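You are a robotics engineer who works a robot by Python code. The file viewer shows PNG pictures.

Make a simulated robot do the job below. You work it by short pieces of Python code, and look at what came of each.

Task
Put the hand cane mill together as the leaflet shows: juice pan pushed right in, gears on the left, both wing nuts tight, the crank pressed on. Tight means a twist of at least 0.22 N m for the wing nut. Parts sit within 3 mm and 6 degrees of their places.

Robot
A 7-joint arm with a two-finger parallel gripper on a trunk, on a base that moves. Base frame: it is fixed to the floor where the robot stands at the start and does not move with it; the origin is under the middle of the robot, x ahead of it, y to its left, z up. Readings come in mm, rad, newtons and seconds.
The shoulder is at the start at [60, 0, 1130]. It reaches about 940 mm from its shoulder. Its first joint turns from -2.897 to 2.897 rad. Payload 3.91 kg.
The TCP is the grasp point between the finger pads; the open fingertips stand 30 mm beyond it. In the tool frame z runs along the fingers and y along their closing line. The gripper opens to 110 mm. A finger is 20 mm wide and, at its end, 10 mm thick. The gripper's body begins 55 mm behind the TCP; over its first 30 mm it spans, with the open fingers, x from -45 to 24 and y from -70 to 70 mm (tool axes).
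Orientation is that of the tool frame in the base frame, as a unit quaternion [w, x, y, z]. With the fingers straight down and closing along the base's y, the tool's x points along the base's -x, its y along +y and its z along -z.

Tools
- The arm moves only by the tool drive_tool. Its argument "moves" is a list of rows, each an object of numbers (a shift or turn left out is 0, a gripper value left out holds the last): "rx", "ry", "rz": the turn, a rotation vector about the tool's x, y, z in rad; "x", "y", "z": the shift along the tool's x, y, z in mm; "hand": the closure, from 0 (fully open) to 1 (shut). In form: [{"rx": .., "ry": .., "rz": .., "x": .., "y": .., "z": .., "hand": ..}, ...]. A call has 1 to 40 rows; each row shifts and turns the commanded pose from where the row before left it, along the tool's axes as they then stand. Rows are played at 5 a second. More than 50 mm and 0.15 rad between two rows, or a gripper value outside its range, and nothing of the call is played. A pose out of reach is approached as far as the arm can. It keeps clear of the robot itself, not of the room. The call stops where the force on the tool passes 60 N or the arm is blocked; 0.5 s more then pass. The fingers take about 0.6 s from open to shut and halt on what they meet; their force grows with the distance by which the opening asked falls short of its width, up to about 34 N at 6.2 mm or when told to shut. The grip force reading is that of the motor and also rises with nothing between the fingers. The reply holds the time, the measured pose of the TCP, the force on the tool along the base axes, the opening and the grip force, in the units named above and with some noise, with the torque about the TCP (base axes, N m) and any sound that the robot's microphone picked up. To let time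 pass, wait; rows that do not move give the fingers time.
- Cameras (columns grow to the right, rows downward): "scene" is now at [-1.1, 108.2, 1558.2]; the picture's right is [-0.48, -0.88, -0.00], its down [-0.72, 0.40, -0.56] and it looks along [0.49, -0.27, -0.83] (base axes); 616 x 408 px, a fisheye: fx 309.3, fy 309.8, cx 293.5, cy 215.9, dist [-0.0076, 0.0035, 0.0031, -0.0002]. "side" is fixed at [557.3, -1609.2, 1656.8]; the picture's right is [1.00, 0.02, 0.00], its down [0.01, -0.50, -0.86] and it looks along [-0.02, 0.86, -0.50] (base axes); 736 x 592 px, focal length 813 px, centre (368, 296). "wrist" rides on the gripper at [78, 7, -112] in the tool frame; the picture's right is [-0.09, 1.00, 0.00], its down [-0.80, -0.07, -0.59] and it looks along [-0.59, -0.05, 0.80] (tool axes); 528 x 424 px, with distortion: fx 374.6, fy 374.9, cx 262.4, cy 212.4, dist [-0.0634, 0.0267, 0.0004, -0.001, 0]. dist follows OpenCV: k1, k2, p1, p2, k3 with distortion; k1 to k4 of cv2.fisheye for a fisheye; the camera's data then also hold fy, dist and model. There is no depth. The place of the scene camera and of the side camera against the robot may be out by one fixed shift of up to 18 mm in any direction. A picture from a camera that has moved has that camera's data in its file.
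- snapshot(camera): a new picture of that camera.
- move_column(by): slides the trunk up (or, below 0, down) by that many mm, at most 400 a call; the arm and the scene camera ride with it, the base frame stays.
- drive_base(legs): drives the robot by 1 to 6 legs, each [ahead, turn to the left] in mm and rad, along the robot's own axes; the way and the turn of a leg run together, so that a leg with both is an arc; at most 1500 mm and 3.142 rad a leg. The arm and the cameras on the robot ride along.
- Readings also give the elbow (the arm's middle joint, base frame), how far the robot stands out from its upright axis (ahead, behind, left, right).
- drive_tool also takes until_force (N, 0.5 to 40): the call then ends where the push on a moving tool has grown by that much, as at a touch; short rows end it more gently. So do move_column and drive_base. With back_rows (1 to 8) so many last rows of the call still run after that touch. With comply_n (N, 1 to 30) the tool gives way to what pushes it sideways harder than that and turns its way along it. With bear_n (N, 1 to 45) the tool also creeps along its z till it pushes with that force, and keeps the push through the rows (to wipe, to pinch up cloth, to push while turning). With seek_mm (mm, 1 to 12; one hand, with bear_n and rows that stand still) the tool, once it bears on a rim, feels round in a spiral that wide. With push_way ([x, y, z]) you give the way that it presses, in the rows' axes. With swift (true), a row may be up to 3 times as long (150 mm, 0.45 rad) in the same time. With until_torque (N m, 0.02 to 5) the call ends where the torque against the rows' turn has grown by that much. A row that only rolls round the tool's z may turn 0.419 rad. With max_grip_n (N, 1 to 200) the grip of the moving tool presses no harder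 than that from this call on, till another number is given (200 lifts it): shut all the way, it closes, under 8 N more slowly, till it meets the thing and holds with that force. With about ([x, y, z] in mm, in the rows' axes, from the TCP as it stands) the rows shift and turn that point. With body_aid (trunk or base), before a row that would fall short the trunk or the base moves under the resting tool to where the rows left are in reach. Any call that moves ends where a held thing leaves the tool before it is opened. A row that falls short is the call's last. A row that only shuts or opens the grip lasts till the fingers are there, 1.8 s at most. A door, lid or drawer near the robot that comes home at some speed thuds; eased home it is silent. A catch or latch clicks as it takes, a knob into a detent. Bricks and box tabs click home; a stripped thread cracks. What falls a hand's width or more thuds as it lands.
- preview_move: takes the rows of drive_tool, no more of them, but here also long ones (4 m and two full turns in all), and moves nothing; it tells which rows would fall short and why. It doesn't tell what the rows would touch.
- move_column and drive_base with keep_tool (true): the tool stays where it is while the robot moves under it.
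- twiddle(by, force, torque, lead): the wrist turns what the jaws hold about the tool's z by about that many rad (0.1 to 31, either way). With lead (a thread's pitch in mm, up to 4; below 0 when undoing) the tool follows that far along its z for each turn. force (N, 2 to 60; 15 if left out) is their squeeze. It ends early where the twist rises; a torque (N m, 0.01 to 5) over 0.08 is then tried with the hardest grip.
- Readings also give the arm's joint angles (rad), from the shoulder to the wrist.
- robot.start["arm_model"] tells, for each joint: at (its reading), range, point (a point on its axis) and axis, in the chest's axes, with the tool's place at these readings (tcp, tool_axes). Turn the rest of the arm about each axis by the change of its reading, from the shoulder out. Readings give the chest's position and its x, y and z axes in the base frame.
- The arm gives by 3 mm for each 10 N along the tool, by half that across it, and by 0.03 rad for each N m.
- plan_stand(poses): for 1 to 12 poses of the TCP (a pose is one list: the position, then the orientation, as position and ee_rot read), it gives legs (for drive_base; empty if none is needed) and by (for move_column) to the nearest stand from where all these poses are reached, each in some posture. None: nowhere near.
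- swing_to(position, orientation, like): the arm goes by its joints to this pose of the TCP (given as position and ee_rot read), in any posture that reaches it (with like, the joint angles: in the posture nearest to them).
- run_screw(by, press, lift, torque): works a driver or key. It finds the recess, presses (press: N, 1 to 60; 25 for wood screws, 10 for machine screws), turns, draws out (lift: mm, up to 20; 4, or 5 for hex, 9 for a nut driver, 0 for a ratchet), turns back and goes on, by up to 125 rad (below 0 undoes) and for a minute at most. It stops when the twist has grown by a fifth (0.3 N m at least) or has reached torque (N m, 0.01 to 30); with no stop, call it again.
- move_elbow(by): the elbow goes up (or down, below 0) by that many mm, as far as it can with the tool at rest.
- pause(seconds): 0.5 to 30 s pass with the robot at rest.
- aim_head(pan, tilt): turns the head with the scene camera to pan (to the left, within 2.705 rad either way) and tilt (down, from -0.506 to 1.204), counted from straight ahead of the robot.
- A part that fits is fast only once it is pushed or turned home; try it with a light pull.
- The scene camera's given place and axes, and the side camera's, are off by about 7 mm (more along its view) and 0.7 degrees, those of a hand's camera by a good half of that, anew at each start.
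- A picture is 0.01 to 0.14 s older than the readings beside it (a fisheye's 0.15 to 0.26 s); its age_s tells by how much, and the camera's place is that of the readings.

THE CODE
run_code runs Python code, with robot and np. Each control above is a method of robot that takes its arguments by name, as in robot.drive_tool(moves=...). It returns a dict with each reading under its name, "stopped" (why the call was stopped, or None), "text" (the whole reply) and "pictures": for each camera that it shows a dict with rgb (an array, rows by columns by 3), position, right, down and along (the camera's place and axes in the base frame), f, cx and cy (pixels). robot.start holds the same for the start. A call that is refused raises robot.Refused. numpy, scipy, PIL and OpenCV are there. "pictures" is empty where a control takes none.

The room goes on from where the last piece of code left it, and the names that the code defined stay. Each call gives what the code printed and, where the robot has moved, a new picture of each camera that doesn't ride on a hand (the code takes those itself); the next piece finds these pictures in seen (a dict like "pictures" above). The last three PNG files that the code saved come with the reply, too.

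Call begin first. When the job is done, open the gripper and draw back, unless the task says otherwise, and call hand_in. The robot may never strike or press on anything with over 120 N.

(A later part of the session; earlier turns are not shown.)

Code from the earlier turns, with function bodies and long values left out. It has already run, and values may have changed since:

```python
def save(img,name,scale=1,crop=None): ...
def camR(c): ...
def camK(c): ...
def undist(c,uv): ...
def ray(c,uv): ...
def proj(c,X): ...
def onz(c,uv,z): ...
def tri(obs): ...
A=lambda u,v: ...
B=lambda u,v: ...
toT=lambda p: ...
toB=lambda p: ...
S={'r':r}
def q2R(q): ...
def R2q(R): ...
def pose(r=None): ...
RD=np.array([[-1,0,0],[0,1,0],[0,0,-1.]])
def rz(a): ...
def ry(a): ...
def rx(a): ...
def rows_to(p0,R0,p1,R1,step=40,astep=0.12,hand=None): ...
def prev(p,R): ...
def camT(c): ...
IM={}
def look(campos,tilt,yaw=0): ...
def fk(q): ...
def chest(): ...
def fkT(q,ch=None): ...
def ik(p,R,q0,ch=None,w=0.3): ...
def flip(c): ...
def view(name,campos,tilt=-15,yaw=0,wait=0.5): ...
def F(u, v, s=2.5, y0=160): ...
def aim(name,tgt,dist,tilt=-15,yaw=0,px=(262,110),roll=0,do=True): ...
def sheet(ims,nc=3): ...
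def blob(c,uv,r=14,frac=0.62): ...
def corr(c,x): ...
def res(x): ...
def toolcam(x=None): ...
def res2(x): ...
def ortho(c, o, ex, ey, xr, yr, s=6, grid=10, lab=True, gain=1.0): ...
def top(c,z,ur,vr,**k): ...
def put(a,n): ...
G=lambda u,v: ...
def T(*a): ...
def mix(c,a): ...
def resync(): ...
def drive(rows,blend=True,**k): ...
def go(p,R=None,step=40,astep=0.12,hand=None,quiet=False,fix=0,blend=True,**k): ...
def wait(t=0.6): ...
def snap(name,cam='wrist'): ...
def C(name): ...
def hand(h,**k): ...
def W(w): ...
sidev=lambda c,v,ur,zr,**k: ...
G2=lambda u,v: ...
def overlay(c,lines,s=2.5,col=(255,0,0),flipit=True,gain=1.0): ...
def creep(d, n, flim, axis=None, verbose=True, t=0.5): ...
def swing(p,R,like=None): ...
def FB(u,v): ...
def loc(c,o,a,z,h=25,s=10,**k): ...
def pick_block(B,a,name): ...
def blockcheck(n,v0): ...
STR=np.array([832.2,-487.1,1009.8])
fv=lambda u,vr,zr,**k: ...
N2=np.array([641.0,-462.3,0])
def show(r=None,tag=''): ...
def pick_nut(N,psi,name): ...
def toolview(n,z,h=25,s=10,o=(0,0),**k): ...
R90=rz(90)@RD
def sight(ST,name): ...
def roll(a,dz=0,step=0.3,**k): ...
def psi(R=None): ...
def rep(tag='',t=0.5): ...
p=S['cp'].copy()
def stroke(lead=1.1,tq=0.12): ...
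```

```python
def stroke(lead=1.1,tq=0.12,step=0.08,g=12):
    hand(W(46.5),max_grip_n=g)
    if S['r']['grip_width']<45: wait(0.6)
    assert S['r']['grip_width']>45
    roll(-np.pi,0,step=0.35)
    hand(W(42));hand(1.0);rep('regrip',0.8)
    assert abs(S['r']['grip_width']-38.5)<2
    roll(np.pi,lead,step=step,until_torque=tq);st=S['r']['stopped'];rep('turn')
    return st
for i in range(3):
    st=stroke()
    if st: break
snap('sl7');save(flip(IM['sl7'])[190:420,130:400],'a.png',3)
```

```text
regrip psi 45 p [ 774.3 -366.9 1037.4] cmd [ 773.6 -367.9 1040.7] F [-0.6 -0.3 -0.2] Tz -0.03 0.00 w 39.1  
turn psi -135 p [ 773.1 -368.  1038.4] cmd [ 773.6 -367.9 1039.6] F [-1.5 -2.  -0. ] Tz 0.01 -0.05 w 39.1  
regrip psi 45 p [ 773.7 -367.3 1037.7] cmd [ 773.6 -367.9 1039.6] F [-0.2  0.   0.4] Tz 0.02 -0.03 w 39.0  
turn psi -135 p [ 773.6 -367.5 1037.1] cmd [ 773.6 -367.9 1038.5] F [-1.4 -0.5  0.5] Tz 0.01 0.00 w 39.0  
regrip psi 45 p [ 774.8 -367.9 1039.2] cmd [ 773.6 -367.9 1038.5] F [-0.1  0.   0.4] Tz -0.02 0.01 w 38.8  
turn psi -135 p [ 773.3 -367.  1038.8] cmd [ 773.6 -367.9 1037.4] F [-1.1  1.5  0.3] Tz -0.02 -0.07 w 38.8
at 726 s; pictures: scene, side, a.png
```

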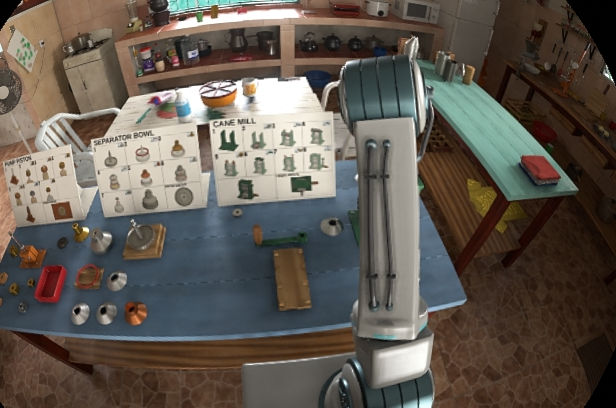

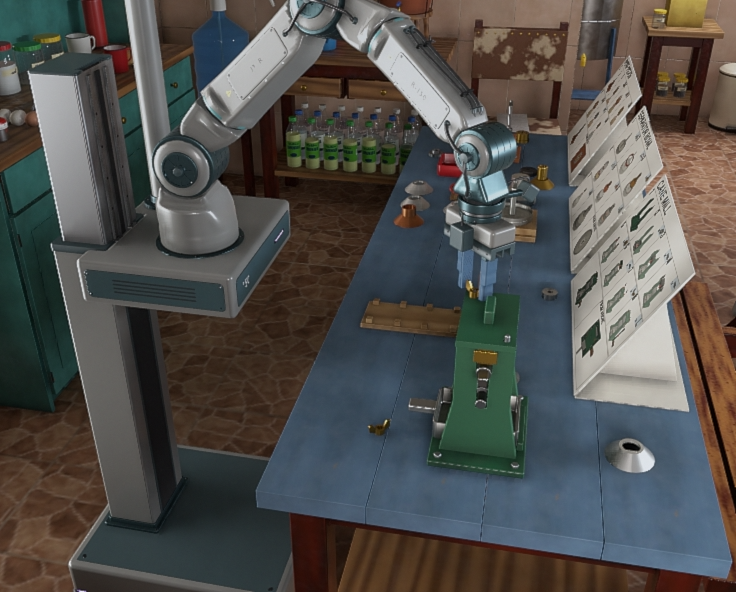

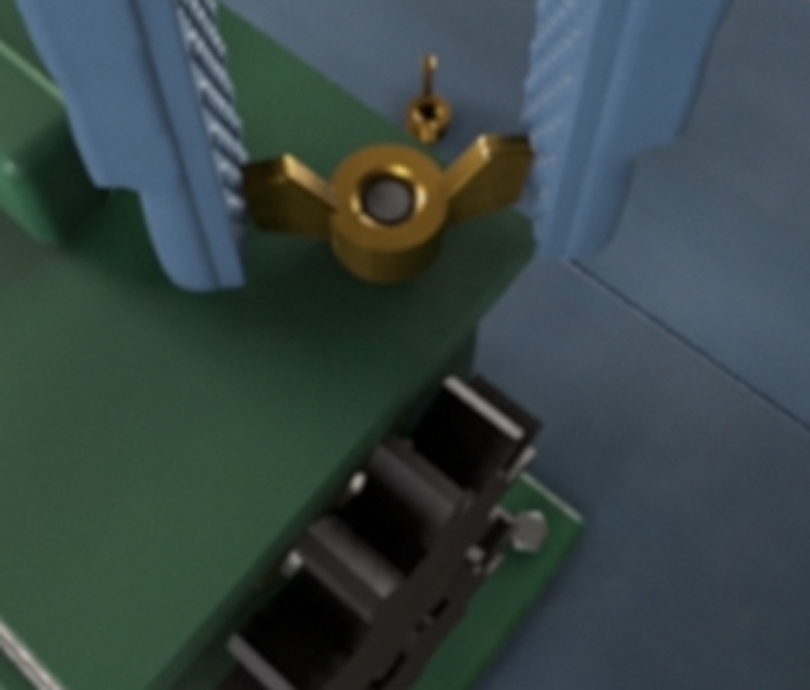

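```python
for i in range(2):
    st=stroke(lead=0.6)
    if st: break
snap('sl8');save(flip(IM['sl8'])[190:420,130:400],'a.png',3);put(toolview('sl8',pose()[0][2]-1011.8),'b.png')
```

```text
regrip psi 45 p [ 775.5 -367.  1037.6] cmd [ 773.6 -367.9 1037.4] F [-0.1 -0.5  0.2] Tz 0.02 0.02 w 39.1  
turn psi -97 p [ 773.  -368.1 1038.4] cmd [ 773.1 -368.1 1038.4] F [-0.9 -1.   0.2] Tz -0.03 -0.07 w 38.8 stopped in row 33: the torque grew by the amount asked; the
at 741 s; pictures: scene, side, a.png, b.png
```

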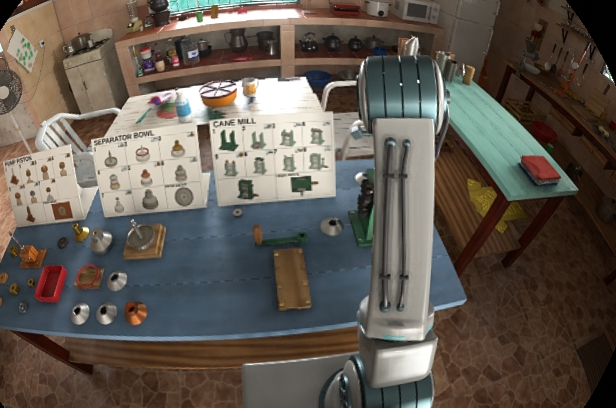

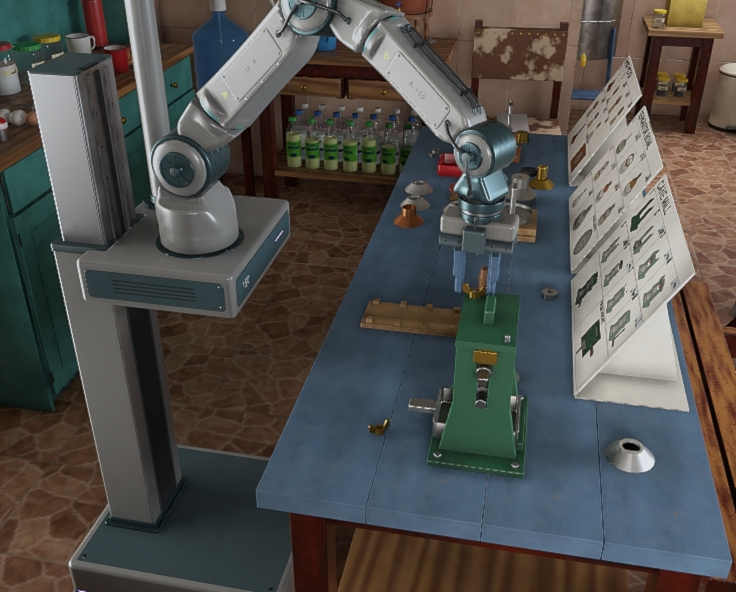

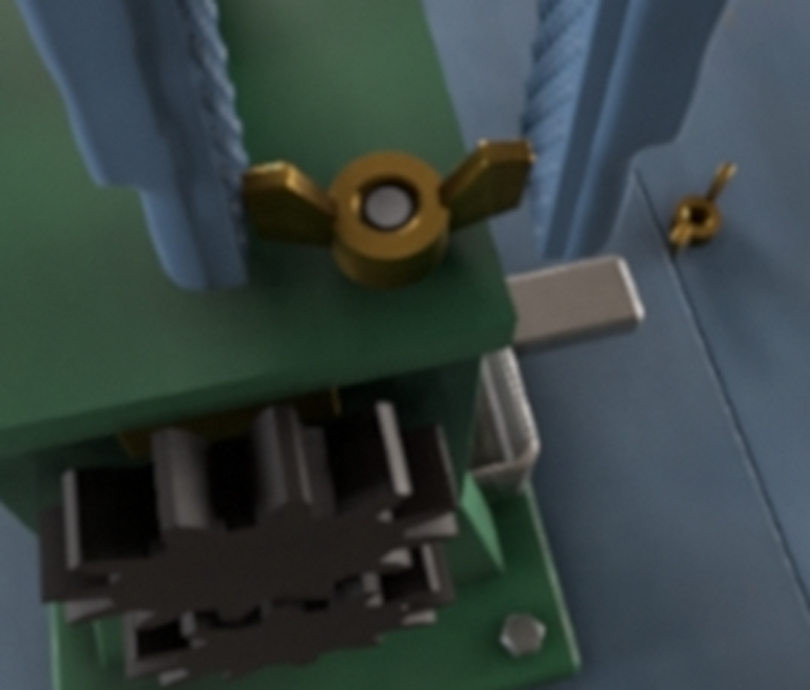

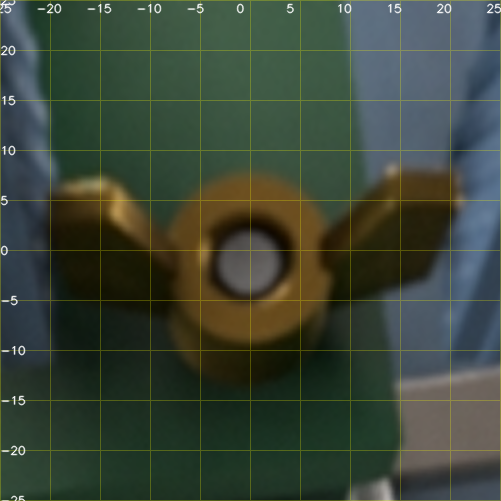

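```python
def tz(n=3):
    v=[]
    for i in range(n): wait(0.5);v.append(toT(S['r']['wrist_torque'])[2])
    return float(np.mean(v))
def tighten(goal=0.33,da=0.012,nmax=30):
    for i in range(nmax):
        r=drive([dict(rz=da)],blend=False);S['R']=S['cR'];snd=[l for l in r['text'].split('\n') if 'sound' in l.lower() or 'heard' in l.lower()]
        t=tz(2);print(' psi cmd %.1f meas %.1f Tz %.3f F %s w %s'%(psi(S['cR']),psi(),t,toT(S['r']['mean force']).round(1),S['r']['grip_width']),snd or '')
        if t>goal or snd: return t
hand(1.0,max_grip_n=200);print(tz(),S['r']['gripper_force'])
tighten(0.33,0.015,25)
snap('sl9');put(toolview('sl9',pose()[0][2]-1011.8),'b.png')
```

```text
-0.01 31.8
 psi cmd -98.2 meas -98.1 Tz 0.100 F [-0.2  0.1  0.5] w 38.3 
 psi cmd -99.1 meas -98.8 Tz 0.080 F [-0.5 -0.1  0.2] w 38.3 
 psi cmd -100.0 meas -99.7 Tz 0.065 F [-0.7  0.1 -0.1] w 38.3 
 psi cmd -100.8 meas -100.6 Tz 0.065 F [-1.1  0.1  0.1] w 38.3 
 psi cmd -101.7 meas -101.4 Tz 0.060 F [-1.6  0.2 -3.2] w 38.3 
 psi cmd -102.5 meas -102.2 Tz 0.060 F [-1.7  0.5 -0.4] w 38.3 
 psi cmd -103.4 meas -103.2 Tz -0.030 F [-1.6  0.3 -0.2] w 38.3 
 psi cmd -104.2 meas -104.1 Tz -0.015 F [-1.6  0.5  0. ] w 38.3 
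 psi cmd -105.1 meas -104.7 Tz 0.060 F [-1.7 -1.6 -0.5] w 38.3 
 psi cmd -106.0 meas -105.6 Tz 0.075 F [-2.2 -0.2  0. ] w 38.3 
 psi cmd -106.8 meas -106.6 Tz 0.070 F [-1.8  0.2 -0.4] w 38.3 
 psi cmd -107.7 meas -107.4 Tz 0.100 F [-1.8 -0.1 -0. ] w 38.3 
 psi cmd -108.5 meas -108.6 Tz 0.090 F [-2.  -1.8 -0.3] w 38.3 
 psi cmd -109.4 meas -109.3 Tz 0.060 F [-1.6 -2.1  0.2] w 38.3 
 psi cmd -110.3 meas -110.1 Tz 0.090 F [-2.2  0.5 -2.9] w 38.3 
 psi cmd -111.1 meas -110.9 Tz 0.090 F [-1.9  0.8 -0.7] w 38.3 
 psi cmd -112.0 meas -111.8 Tz 0.080 F [-1.7 -2.  -0.1] w 38.3 
 psi cmd -112.8 meas -112.6 Tz 0.110 F [-1.8 -3.  -0.1] w 38.3 
 psi cmd -113.7 meas -113.6 Tz 0.075 F [-1.6 -1.8 -0.1] w 38.3 
 psi cmd -114.6 meas -114.4 Tz 0.100 F [-2.1 -0.2 -0. ] w 38.3 
 psi cmd -115.4 meas -115.0 Tz 0.095 F [-1.9  0.7 -0.2] w 38.3 
 psi cmd -116.3 meas -115.9 Tz 0.090 F [-1.5  0.3 -0.1] w 38.3 
 psi cmd -117.1 meas -116.8 Tz 0.070 F [-2.1  0.4 -2.9] w 38.3 
 psi cmd -118.0 meas -117.7 Tz 0.080 F [-2.1  0.4 -0.6] w 38.3 
 psi cmd -118.9 meas -118.6 Tz 0.105 F [-1.8  0.1 -0.1] w 38.3
at 780 s; pictures: scene, side, b.png
```

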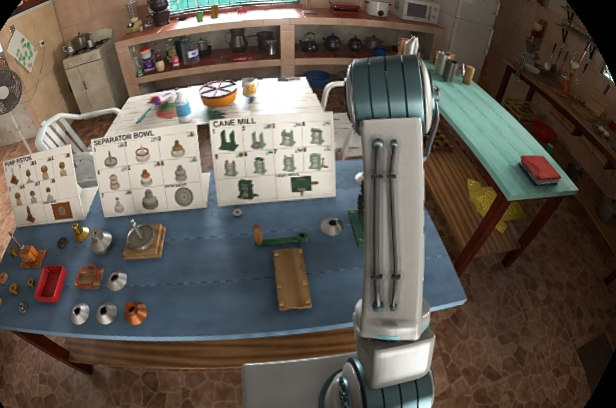

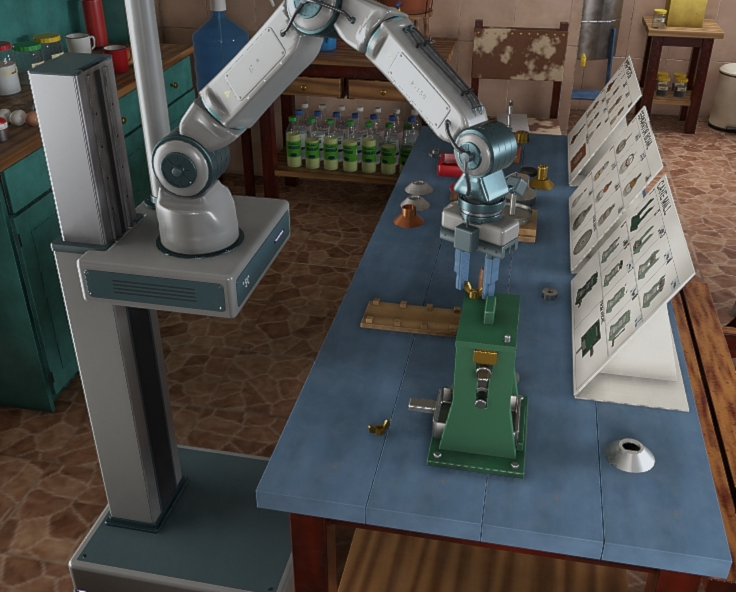

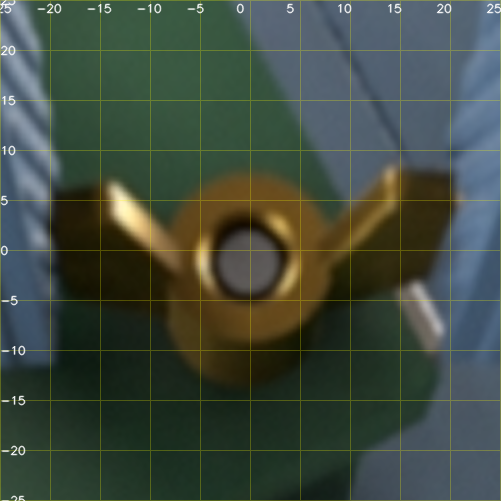

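```python
def regrip():
    hand(W(46.5))
    if S['r']['grip_width']<45: wait(0.6)
    assert S['r']['grip_width']>45
    roll(-np.pi,0,step=0.35);hand(W(42));hand(1.0);rep('regrip',0.8)
regrip();print('zero',tz())
tighten(0.33,0.087,30)
snap('sl9');put(toolview('sl9',pose()[0][2]-1011.8),'b.png')
```

```text
regrip psi 61 p [ 772.9 -368.3 1038.3] cmd [ 773.1 -368.1 1038.4] F [-0.6  0.2  0.3] Tz -0.04 -0.02 w 38.1  
zero -0.03
 psi cmd 56.2 meas 56.4 Tz 0.090 F [-1.1  0.3  0.3] w 38.1 
 psi cmd 51.2 meas 51.4 Tz 0.080 F [-0.5 -2.6  0.4] w 38.1 
 psi cmd 46.2 meas 46.7 Tz 0.115 F [-0.5 -2.6  0.3] w 38.1 
 psi cmd 41.2 meas 41.6 Tz 0.080 F [-0.5 -0.7  0. ] w 38.1 
 psi cmd 36.2 meas 36.4 Tz 0.150 F [-0.3  0.3  0.1] w 38.1 
 psi cmd 31.2 meas 31.6 Tz 0.110 F [-0.6  0.1  0.3] w 38.1 
 psi cmd 26.2 meas 26.8 Tz 0.125 F [-0.9  0.1 -0. ] w 38.1 
 psi cmd 21.3 meas 21.4 Tz 0.150 F [-0.3 -0.3  0.1] w 38.1 
 psi cmd 16.3 meas 16.7 Tz 0.130 F [-0.5 -0.1  0.8] w 38.1 
 psi cmd 11.3 meas 11.5 Tz 0.155 F [-0.1 -0.1  0.5] w 38.1 
 psi cmd 6.3 meas 6.7 Tz 0.185 F [-0.5  0.   0.2] w 38.1 
 psi cmd 1.3 meas 1.6 Tz 0.160 F [-0.3  0.2 -0.1] w 38.1 
 psi cmd -3.7 meas -3.5 Tz 0.150 F [ 0.1 -0.1  0.2] w 38.1 
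 psi cmd -8.6 meas -8.4 Tz 0.170 F [ 0.6 -0.3  0.1] w 38.2 
 psi cmd -13.6 meas -13.4 Tz 0.215 F [-0.   0.1 -0. ] w 37.9 
 psi cmd -18.6 meas -18.2 Tz 0.160 F [-0.3  2.5  0.3] w 38.1 
 psi cmd -23.6 meas -23.3 Tz 0.140 F [0.1 2.6 0. ] w 37.5 
 psi cmd -28.6 meas -28.2 Tz 0.070 F [0.4 2.7 0.4] w 36.9 
 psi cmd -33.6 meas -33.5 Tz -0.065 F [ 0.6 -0.1  0.1] w 35.8 
 psi cmd -38.6 meas -38.5 Tz -0.075 F [ 4.2 -1.7  0.1] w 14.9 
 psi cmd -43.5 meas -43.0 Tz 0.095 F [ 3.6 -2.5 -0.3] w 14.7 
 psi cmd -48.5 meas -48.4 Tz 0.150 F [ 3.  -2.3  0.3] w 14.8 
 psi cmd -53.5 meas -53.1 Tz 0.135 F [ 1.5 -1.8  0.3] w 15.4 
 psi cmd -58.5 meas -57.9 Tz 0.130 F [ 2.7 -1.2  0.6] w 15.4 
 psi cmd -63.5 meas -63.0 Tz 0.135 F [ 2.3 -0.3  0.6] w 15.5 
 psi cmd -68.5 meas -68.0 Tz 0.085 F [0.2 0.3 0.2] w 15.5 
 psi cmd -73.4 meas -73.3 Tz 0.050 F [ 0.4 -0.7  0.3] w 15.5 
 psi cmd -78.4 meas -78.1 Tz 0.085 F [-0.5  0.   0.4] w 15.3 
 psi cmd -83.4 meas -83.2 Tz -0.035 F [-0.4  0.6  0.5] w 15.2 
 psi cmd -88.4 meas -87.9 Tz 0.050 F [-0.2 -1.   0.2] w 14.7
at 834 s; pictures: scene, side, b.png
```

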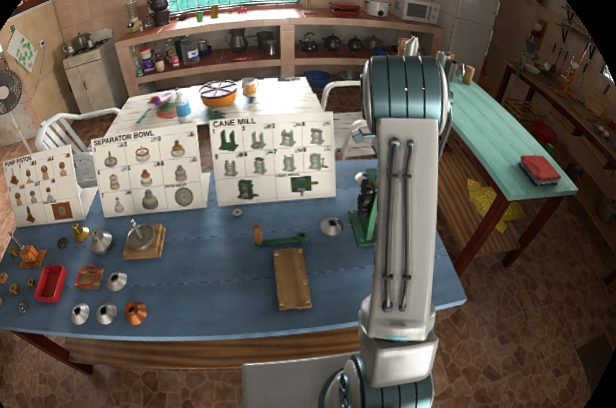

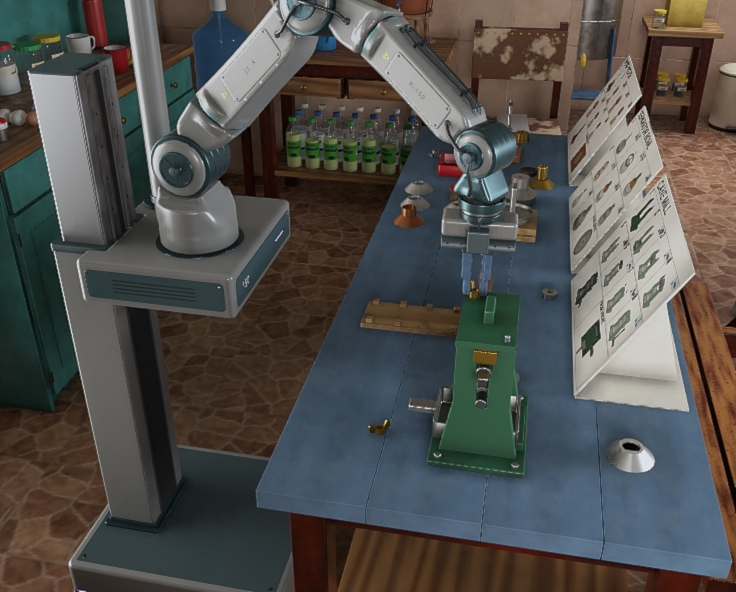

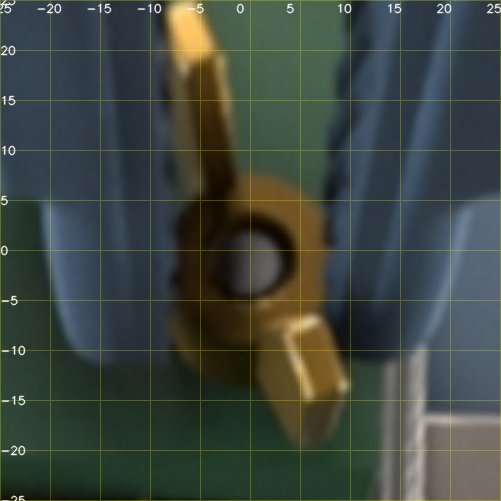

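```python
hand(W(24));hand(W(47));wait();assert S['r']['grip_width']>45
roll(-np.pi,0,step=0.35);go(S['cp']+[0.3,0,-3],blend=False,quiet=True)
hand(W(24));hand(1.0);rep('regrip',0.8);print('zero',tz());snap('sl10')
def tighten(goal=0.33,da=0.012,nmax=30,wmin=13,wmax=19):
    for i in range(nmax):
        r=drive([dict(rz=da)],blend=False);S['R']=S['cR'];snd=[l for l in r['text'].split('\n') if 'sound' in l.lower() or 'heard' in l.lower()]
        t=tz(2);print(' psi cmd %.1f meas %.1f Tz %.3f F %s w %s'%(psi(S['cR']),psi(),t,toT(S['r']['mean force']).round(1),S['r']['grip_width']),snd or '')
        if t>goal or snd or not wmin<S['r']['grip_width']<wmax: return t
tighten(0.31,0.087,30)
snap('sl11');put(np.hstack([toolview(n,pose()[0][2]-1011.8) for n in ('sl10','sl11')]),'b.png')
```

```text
regrip psi 92 p [ 773.7 -367.7 1035.9] cmd [ 773.4 -368.1 1035.4] F [-0.1  0.   0.5] Tz 0.04 -0.02 w 14.6  
zero -0.006666666666666665
 psi cmd 86.6 meas 87.0 Tz 0.135 F [-0.4  0.7  0.3] w 14.7 
 psi cmd 81.6 meas 82.3 Tz 0.165 F [-0.2  0.3  0.1] w 14.8 
 psi cmd 76.6 meas 77.1 Tz 0.135 F [-0.3 -0.2  0.6] w 14.8 
 psi cmd 71.7 meas 72.3 Tz 0.140 F [-0.5  0.3 -0.3] w 14.8 
 psi cmd 66.7 meas 67.2 Tz 0.160 F [-0.1 -0.2  0.2] w 14.8 
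 psi cmd 61.7 meas 62.1 Tz 0.155 F [0.2 0.5 0.1] w 15.2 
 psi cmd 56.7 meas 57.2 Tz 0.165 F [-0.1 -0.1 -0. ] w 15.2 
 psi cmd 51.7 meas 52.2 Tz 0.205 F [ 0.1 -0.3  0.3] w 15.3 
 psi cmd 46.7 meas 47.3 Tz 0.190 F [-0.1  0.4  0.3] w 15.3 
 psi cmd 41.8 meas 42.5 Tz 0.200 F [-0.3 -0.3  0.5] w 15.6 
 psi cmd 36.8 meas 37.5 Tz 0.255 F [-0.1 -3.   0.5] w 15.6 
 psi cmd 31.8 meas 32.5 Tz 0.290 F [-0.3 -0.7  0.2] w 15.6 
 psi cmd 26.8 meas 27.7 Tz 0.270 F [-0.4  0.4  0.4] w 15.6 
 psi cmd 21.8 meas 22.6 Tz 0.285 F [-0.2 -0.1  0.3] w 15.6 
 psi cmd 16.8 meas 17.9 Tz 0.315 F [0.  0.2 0.5] w 15.7
at 865 s; pictures: scene, side, b.png
```

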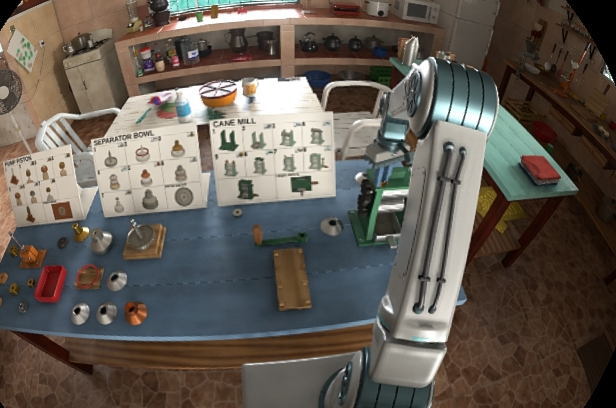

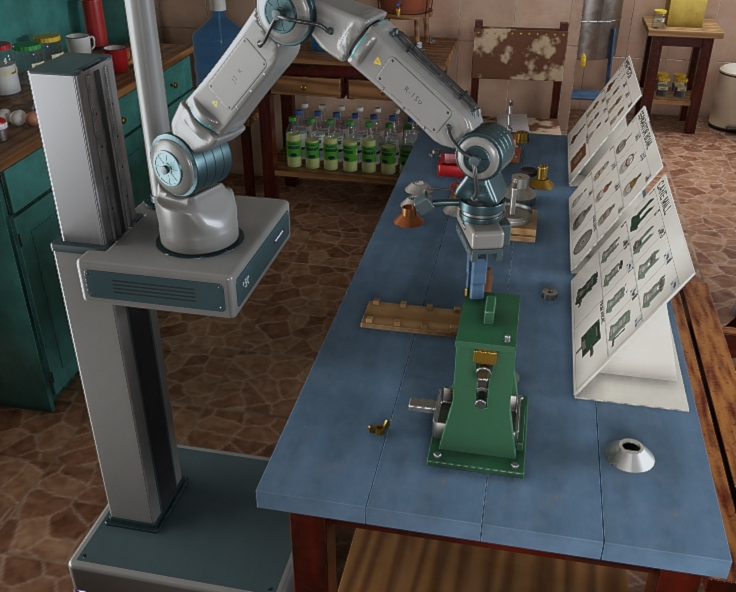

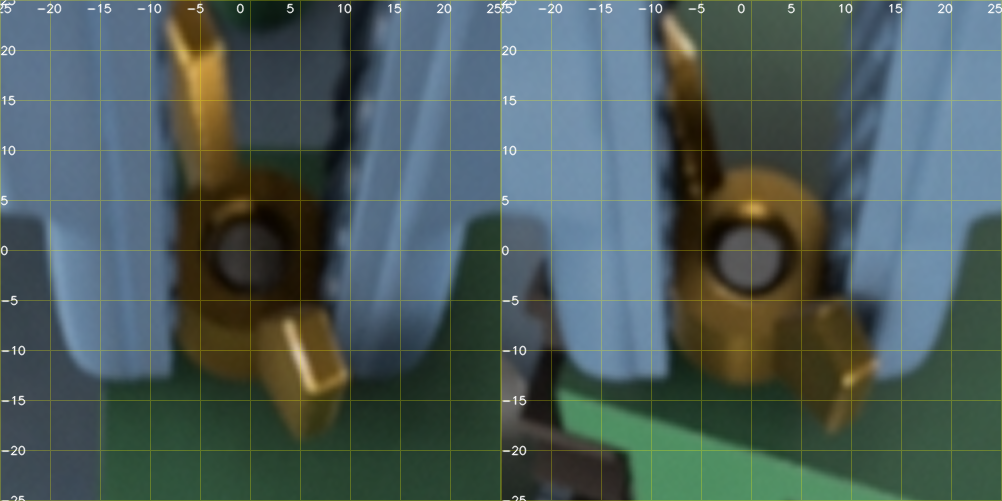

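```python
tighten(0.345,0.06,5);print('held twist',tz(5))
drive([dict(rz=-0.02)],blend=False);print(tz(2))
hand(W(22));hand(W(47));wait();assert S['r']['grip_width']>45
go((S['cp'][0],S['cp'][1],1110),step=12,until_force=5)
go((650,-440,1110),RD,quiet=True)
ok=pick_nut(N2+[-0.2,0,0],-51.2,'w2')
put(np.hstack([toolview('w2b',z) for z in (17.5,27.5)]),'b.png')
if ok:
    go((640,-462,1110),quiet=True);sight(STR,'sr')
```

```text
psi cmd 13.4 meas 14.3 Tz 0.330 F [-0.1 -0.1  0.8] w 15.7 
 psi cmd 10.0 meas 10.9 Tz 0.335 F [-0.1 -0.6  0.5] w 15.7 
 psi cmd 6.5 meas 7.4 Tz 0.415 F [-0.1  0.   0.4] w 15.7 
held twist 0.264
0.115
 p [ 775.3 -367.8 1110.2] cmd [ 774.4 -367.9 1110.1] dR [-0.   0.1  0.6] F [0.6 0.  0.8] T [ 0.03 -0.04  0.02] w 47.5 gf 0.0  
 p [ 639.8 -463.1  818.2] cmd [ 640.6 -462.4  817.6] dR [ 0.4  0.3 -0.2] F [-0.8 -0.3 -0.5] T [-0.03  0.    0.03] w 54.2 gf 0.1  
[-0.249  0.322  0.36 ]
 p [ 639.9 -463.6  818. ] cmd [ 640.6 -462.4  817.6] dR [ 0.3  0.1 -0.2] F [-0.2  0.3  0.4] T [ 0.04  0.01 -0.02] w 39.0 gf 18.2  
 p [ 641.  -462.1  860.1] cmd [ 640.8 -462.3  860. ] dR [ 0.3  0.1 -0. ] F [-0.6 -0.9 -0.2] T [ 0.02 -0.01  0.01] w 39.0 gf 18.4  
 p [ 641.  -462.2  859.7] cmd [ 640.8 -462.3  860. ] dR [ 0.3  0.1 -0.2] F [-0.1  0.3  0.2] T [-0.02 -0.    0.01] w 39.0 gf 18.5  
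 p [ 832.  -487.  1080.6] cmd [ 832.2 -487.1 1080.1] dR [ 0.1 -0.1 -0.1] F [-0.1 -0.  -0. ] T [ 0.01 -0.01  0.02] w 39.0 gf 18.8  
[0.286, 0.878, -0.353, 1.004, 0.281, 1.302, 0.97]
 p [ 833.5 -487.3 1080. ] cmd [ 832.5 -487.2 1080.1] dR [-0.1 -0.   0.2] F [-0.1  0.2 -0.2] T [-0.01  0.01 -0.01] w 39.0 gf 18.9  
[0.431, 0.855, -0.035, 1.007, 0.024, 1.278, -0.473]
 p [ 831.9 -486.  1079.5] cmd [ 832.1 -486.9 1079.9] dR [ 0.  -0.2  0.1] F [-0.1 -0.2 -0.2] T [0.02 0.02 0.03] w 39.0 gf 19.1  
[0.583, 0.866, 0.281, 1.012, -0.222, 1.288, -1.916]
at 905 s; pictures: scene, side, b.png, a.png
```

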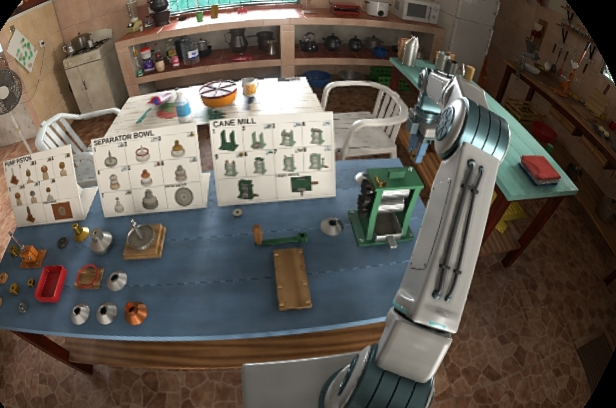

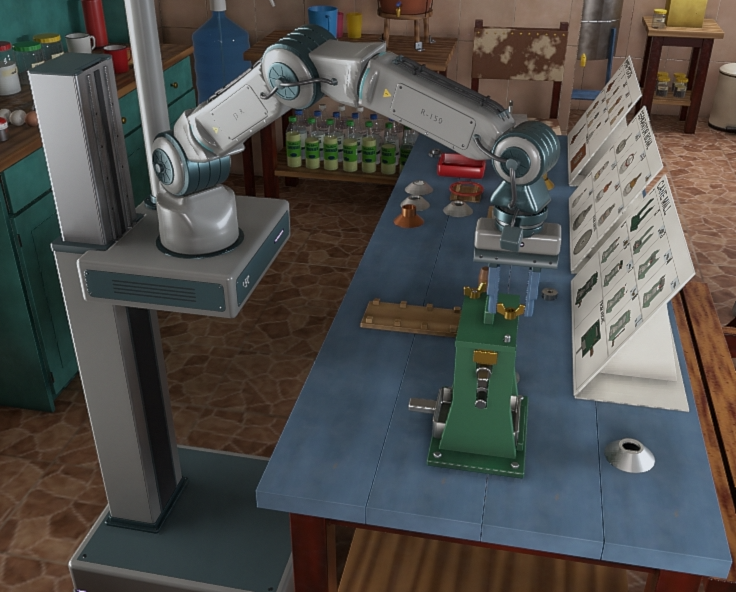

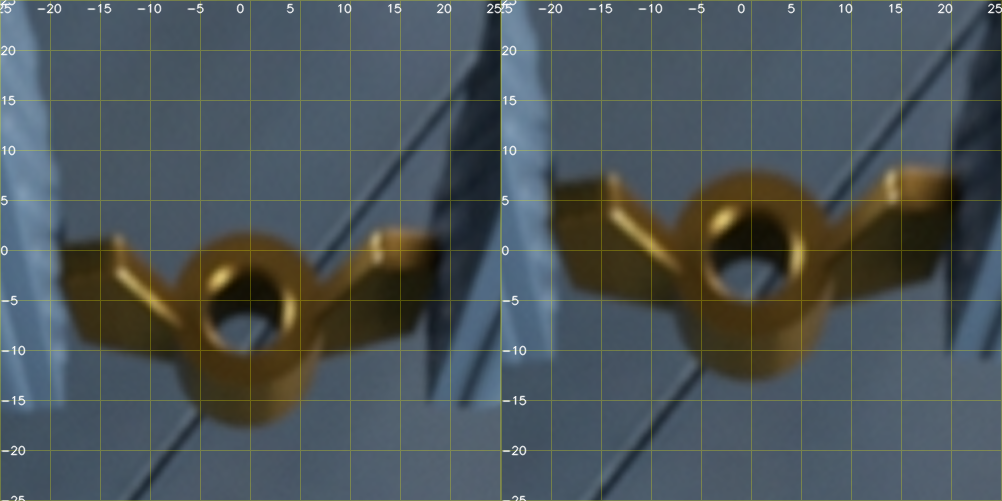

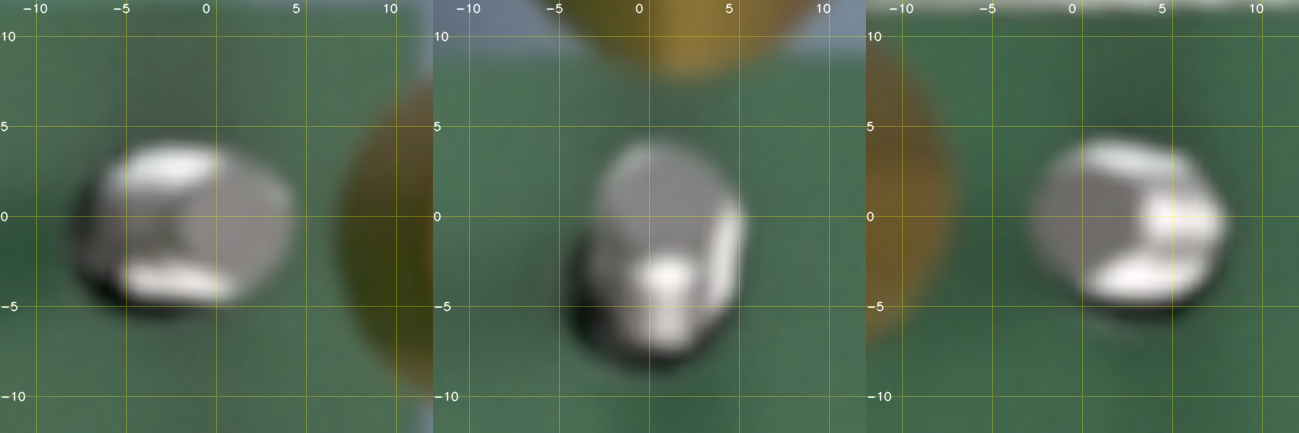

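```python
STR=np.array([831.9,-487.9,1009.8])
go((STR[0],STR[1],1051),R90,step=8,blend=False);wait();snap('sr4')
creep([0,0,-1],9,3.5)
if S['cp'][2]<1045.5:
    for i in range(5):
        roll(np.pi/4,0.2,until_torque=0.15);st=S['r']['stopped'];rep()
        if st: break
    p=S['cp'].copy()
    go(p+[0,0,2],blend=False,quiet=True);rep('pull')
    go(p+[0,0,3.8],blend=False,quiet=True);rep('pull')
    go(p+[0,0,1.3],blend=False,quiet=True);rep('back')
snap('sr5')
put(np.hstack([toolview('sr4',41.2,h=25,s=10),toolview('sr5',27.5,h=25,s=10)]),'a.png')
```

```text
p [ 831.9 -488.8 1049.9] cmd [ 831.9 -487.9 1051. ] dR [ 0.  -0.2  0.1] F [-0.4  0.3  0.2] T [-0.02 -0.    0.01] w 39.0 gf 18.8  
 cmd [ 831.9 -487.9 1050. ] p [ 832.1 -488.1 1050.5] F [-0.5 -0.  -0.6] T [ 0.02  0.   -0.01] 
 cmd [ 831.9 -487.9 1049. ] p [ 832.2 -488.2 1050.5] F [-0.  -0.1 -0.4] T [-0.    0.01 -0.02] 
 cmd [ 831.9 -487.9 1048. ] p [ 830.2 -488.1 1048.2] F [-0.2  0.  -0.4] T [-0.01 -0.03  0.02] 
 cmd [ 831.9 -487.9 1047. ] p [ 831.9 -488.2 1046.8] F [ 0.   0.1 -0.2] T [-0.01 -0.01  0.  ] 
 cmd [ 831.9 -487.9 1046. ] p [ 832.  -488.3 1046.6] F [-0.1 -0.1 -0.2] T [-0.03  0.01 -0.03] 
 cmd [ 831.9 -487.9 1045. ] p [ 832.2 -487.9 1045.1] F [ 1.2  0.  -0. ] T [0.01 0.03 0.  ] 
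 cmd [ 831.9 -487.9 1044. ] p [ 832.2 -487.9 1045.1] F [-0.2  2.1  2.3] T [-0.01  0.03  0.  ] 
 cmd [ 831.9 -487.9 1043. ] p [ 832.2 -487.9 1045.1] F [3.  0.6 4. ] T [ 0.   -0.01 -0.01] 
 psi 45 p [ 832.2 -487.9 1044.8] cmd [ 831.9 -487.9 1042.8] F [2.7 1.8 4.5] Tz 0.03 0.04 w 39.0  
 psi 0 p [ 832.1 -487.8 1044.6] cmd [ 831.9 -487.9 1042.6] F [3.2 1.9 2.8] Tz 0.07 0.05 w 39.0  
 psi -45 p [ 832.  -488.2 1045. ] cmd [ 831.9 -487.9 1042.4] F [3.4 2.1 2.5] Tz 0.03 0.05 w 39.0  
 psi -90 p [ 832.2 -488.2 1044.8] cmd [ 831.9 -487.9 1042.2] F [2.8 2.  4.5] Tz 0.06 0.06 w 39.0  
 psi -135 p [ 832.3 -488.3 1044.5] cmd [ 831.9 -487.9 1042. ] F [3.  2.2 3.9] Tz 0.05 0.00 w 39.0  
pull psi -135 p [ 832.3 -488.3 1044.5] cmd [ 831.9 -487.9 1044. ] F [3.  1.1 0.7] Tz 0.05 0.04 w 39.0  
pull psi -135 p [ 832.3 -488.3 1044.6] cmd [ 831.9 -487.9 1045.8] F [ 2.4  1.9 -2.9] Tz -0.04 0.00 w 39.0  
back psi -135 p [ 832.3 -488.3 1044.5] cmd [ 831.9 -487.9 1043.3] F [3.2 2.4 1. ] Tz 0.00 0.00 w 39.0
at 926 s; pictures: scene, side, a.png
```

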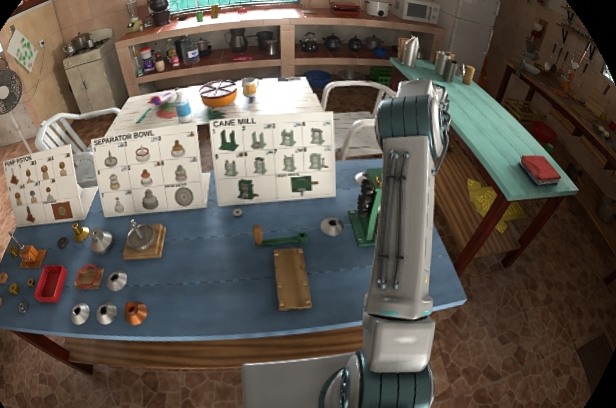

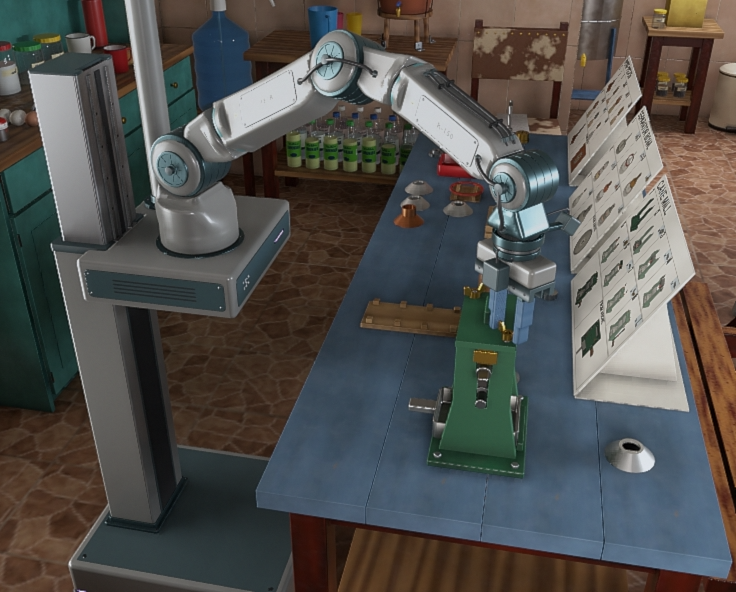

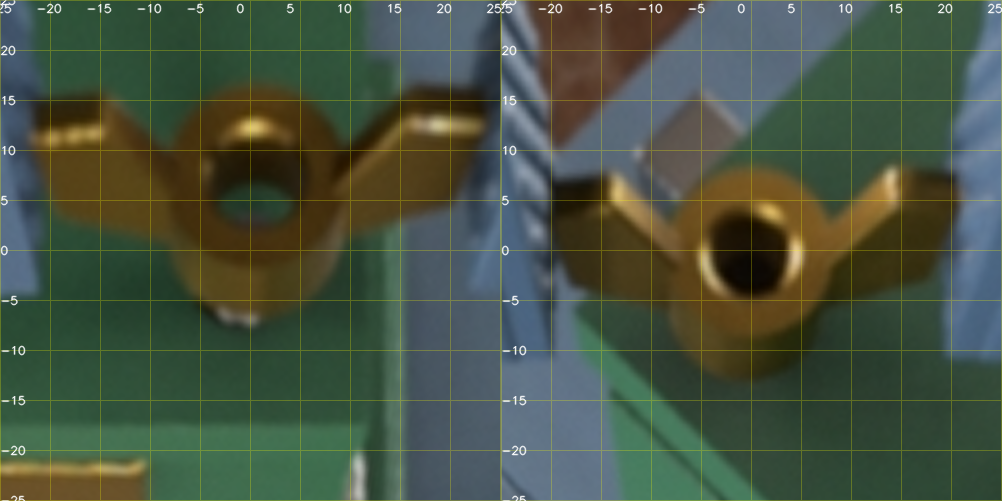

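```python
go(S['cp']+[0.7,0.5,0],blend=False,quiet=True);rep('centre')
p=S['cp'].copy()
go(p+[0,0,3.5],blend=False,quiet=True);rep('pull');fz=toT(S['r']['mean force'])[2]
go(p+[0,0,0.3],blend=False,quiet=True);rep('back')
if fz<-4:
    for i in range(6):
        st=stroke(lead=0.9,tq=0.1,step=0.15 if i<4 else 0.08,g=18)
        if st: break
snap('sr6');put(toolview('sr6',27.5),'b.png')
```

```text
centre psi -135 p [ 832.3 -488.3 1044.5] cmd [ 832.6 -487.4 1043.3] F [0.7 1.9 2.8] Tz 0.01 0.07 w 39.0  
pull psi -135 p [ 832.4 -488.2 1044.6] cmd [ 832.6 -487.4 1046.8] F [-0.8  1.2 -6.4] Tz 0.03 0.04 w 39.0  
back psi -135 p [ 832.4 -488.2 1044.5] cmd [ 832.6 -487.4 1043.6] F [-1.   1.2 -0.9] Tz 0.01 0.00 w 39.0  
regrip psi 45 p [ 832.5 -488.6 1044.3] cmd [ 832.6 -487.4 1043.6] F [-0.3  0.4  0.5] Tz -0.03 0.05 w 38.9  
turn psi -135 p [ 831.4 -487.6 1041.6] cmd [ 832.6 -487.4 1042.7] F [-0.6 -0.5  0.2] Tz 0.01 -0.03 w 38.9  
regrip psi 45 p [ 831.5 -487.6 1041.8] cmd [ 832.6 -487.4 1042.7] F [-0.5  0.   0.1] Tz -0.03 -0.01 w 38.8  
turn psi -135 p [ 831.3 -487.7 1041.2] cmd [ 832.6 -487.4 1041.8] F [ 2.1 -2.8 -0.1] Tz -0.01 0.04 w 38.8  
regrip psi 45 p [ 831.9 -487.4 1042.3] cmd [ 832.6 -487.4 1041.8] F [-0.2  0.3  0.2] Tz -0.01 -0.03 w 39.0  
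turn psi -135 p [ 832.1 -489.1 1042.7] cmd [ 832.6 -487.4 1040.9] F [-1.4 -1.9  0.1] Tz 0.02 -0.04 w 39.0  
regrip psi 45 p [ 831.  -488.2 1041.5] cmd [ 832.6 -487.4 1040.9] F [-0.2  0.2  0.6] Tz -0.02 -0.03 w 38.6  
turn psi -135 p [ 832.3 -488.4 1040.9] cmd [ 832.6 -487.4 1040. ] F [-1.7  0.2  0.2] Tz 0.06 -0.06 w 38.6  
regrip psi 45 p [ 832.9 -487.6 1044.1] cmd [ 832.6 -487.4 1040. ] F [-0.3  0.1  0.4] Tz -0.01 0.03 w 38.7  
turn psi -135 p [ 831.2 -488.2 1042.6] cmd [ 832.6 -487.4 1039.1] F [-1.2 -0.9  0. ] Tz 0.02 -0.03 w 38.7  
!! tracking off by [-1.4  1.1  5.2]
!! tracking off by [-1.4  0.6  5.3]
!! tracking off by [-1.4  0.7  5.4]
regrip psi 45 p [ 831.2 -486.7 1044.5] cmd [ 832.6 -487.4 1039.1] F [-0.4  0.2  0.2] Tz 0.00 0.00 w 38.8  
turn psi -135 p [ 831.3 -487.9 1043. ] cmd [ 832.6 -487.4 1038.2] F [-1.4  0.3 -2.8] Tz -0.03 -0.03 w 38.8
at 997 s; pictures: scene, side, b.png
```

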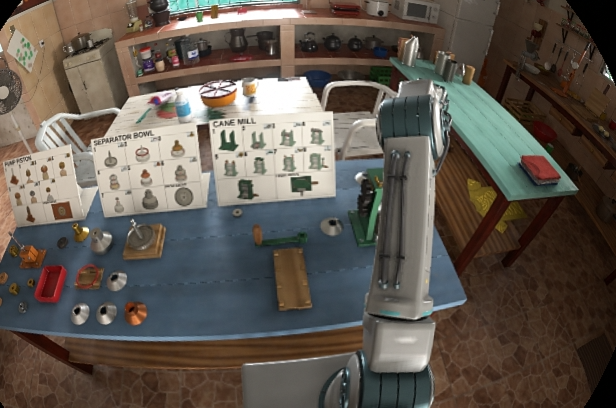

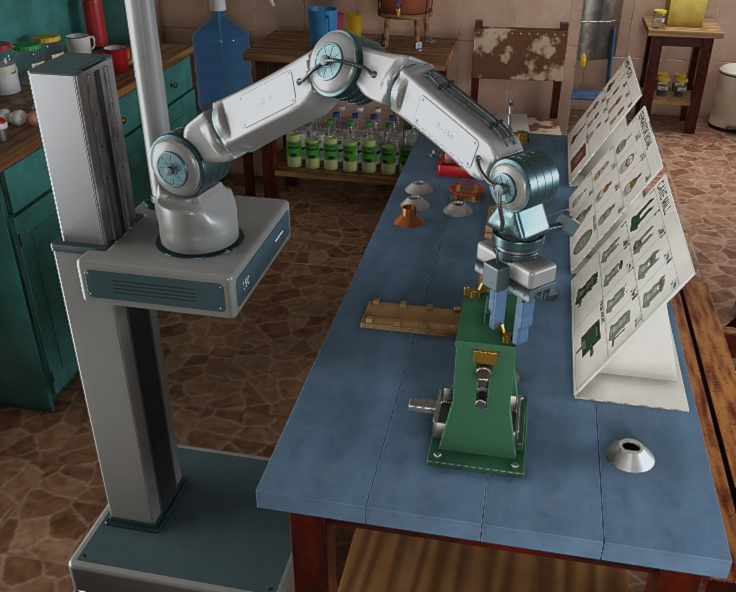

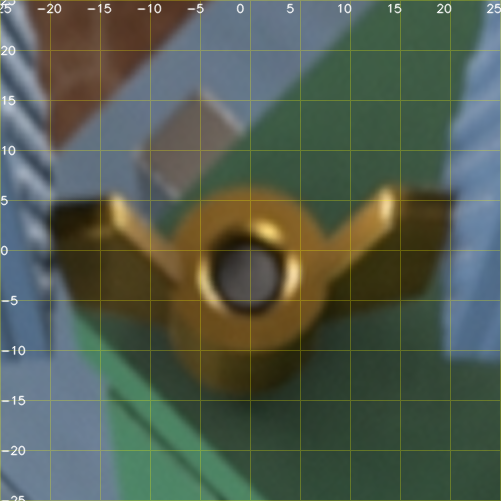

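```python
hand(W(47),max_grip_n=200);wait();assert S['r']['grip_width']>45
resync();S['R']=S['cR']
go((832.0,-487.8,1041),rz(-45)@RD,astep=0.14,quiet=True);go((832.0,-487.8,1041),rz(45)@RD,astep=0.14,quiet=True)
go((832.0,-487.8,1036),rz(117)@RD,astep=0.14,fix=2);wait();snap('sr7')
put(toolview('sr7',pose()[0][2]-1012),'b.png');print(S['r']['joint angles'])
```

```text
p [ 832.1 -487.6 1036. ] cmd [ 832.  -487.8 1036. ] dR [-0.2  0.1 -0.1] F [-0.8 -0.2 -0.1] T [ 0.01 -0.01 -0.01] w 46.7 gf 0.1  
[0.644, 0.92, 0.4, 1.068, -0.339, 1.215, -2.32]
at 1008 s; pictures: scene, side, b.png
```

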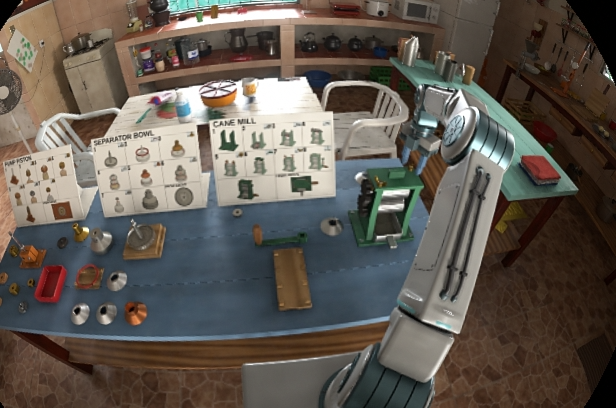

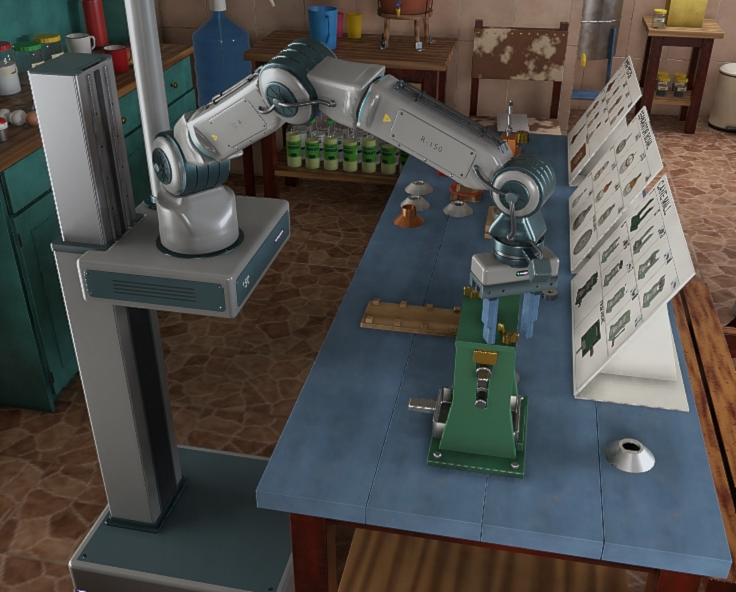

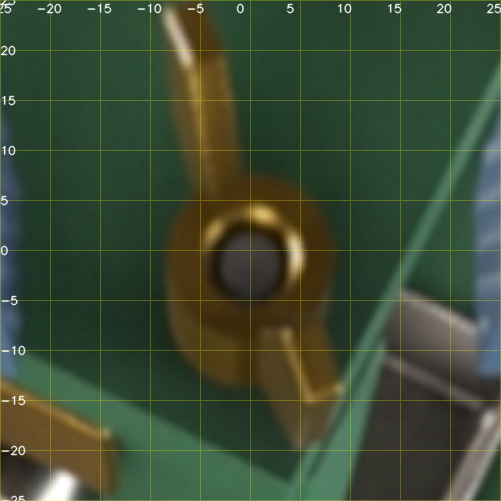

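```python
hand(W(24));hand(1.0);rep('grip',0.8);print('zero',tz())
t=tighten(0.17,0.26,17)
snap('sr8');put(toolview('sr8',pose()[0][2]-1012),'b.png')
```

```text
grip psi 117 p [ 832.1 -487.4 1036. ] cmd [ 832.  -487.8 1036. ] F [0.4 0.2 0.4] Tz 0.02 0.00 w 14.7  
zero -0.01
 psi cmd 102.1 meas 102.0 Tz 0.030 F [ 2.8 -0.1  1.1] w 14.7 
 psi cmd 87.2 meas 87.0 Tz 0.005 F [3.3 0.5 0.8] w 14.7 
 psi cmd 72.3 meas 72.0 Tz 0.035 F [ 3.1  1.4 -0. ] w 14.6 
 psi cmd 57.4 meas 57.2 Tz -0.020 F [2.9 2.  0.5] w 14.6 
 psi cmd 42.5 meas 42.4 Tz 0.010 F [ 2.6  1.9 -0.2] w 14.6 
 psi cmd 27.6 meas 27.3 Tz 0.035 F [2.7 1.5 0.2] w 14.6 
 psi cmd 12.7 meas 12.8 Tz 0.010 F [ 2.6 -0.1  0.3] w 14.6 
 psi cmd -2.2 meas -2.6 Tz 0.060 F [3.1 0.2 0.3] w 14.6 
 psi cmd -17.1 meas -17.1 Tz 0.050 F [3.1 0.6 0.2] w 14.6 
 psi cmd -32.0 meas -32.0 Tz 0.090 F [ 3.4 -0.2  0.3] w 14.6 
 psi cmd -46.9 meas -46.8 Tz 0.105 F [2.8 0.6 0.3] w 14.6 
 psi cmd -61.8 meas -61.8 Tz 0.110 F [ 3.8 -0.3  0.7] w 14.7 
 psi cmd -76.7 meas -76.7 Tz 0.120 F [ 3.6 -0.3  0.7] w 14.7 
 psi cmd -91.6 meas -91.7 Tz 0.100 F [0.2 0.5 0.7] w 14.8 
 psi cmd -106.5 meas -106.3 Tz 0.155 F [0.1 0.3 0. ] w 14.8 
 psi cmd -121.4 meas -121.3 Tz 0.200 F [-0.5  0.1  0.5] w 15.4
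at 1039 s; pictures: scene, side, b.png
```

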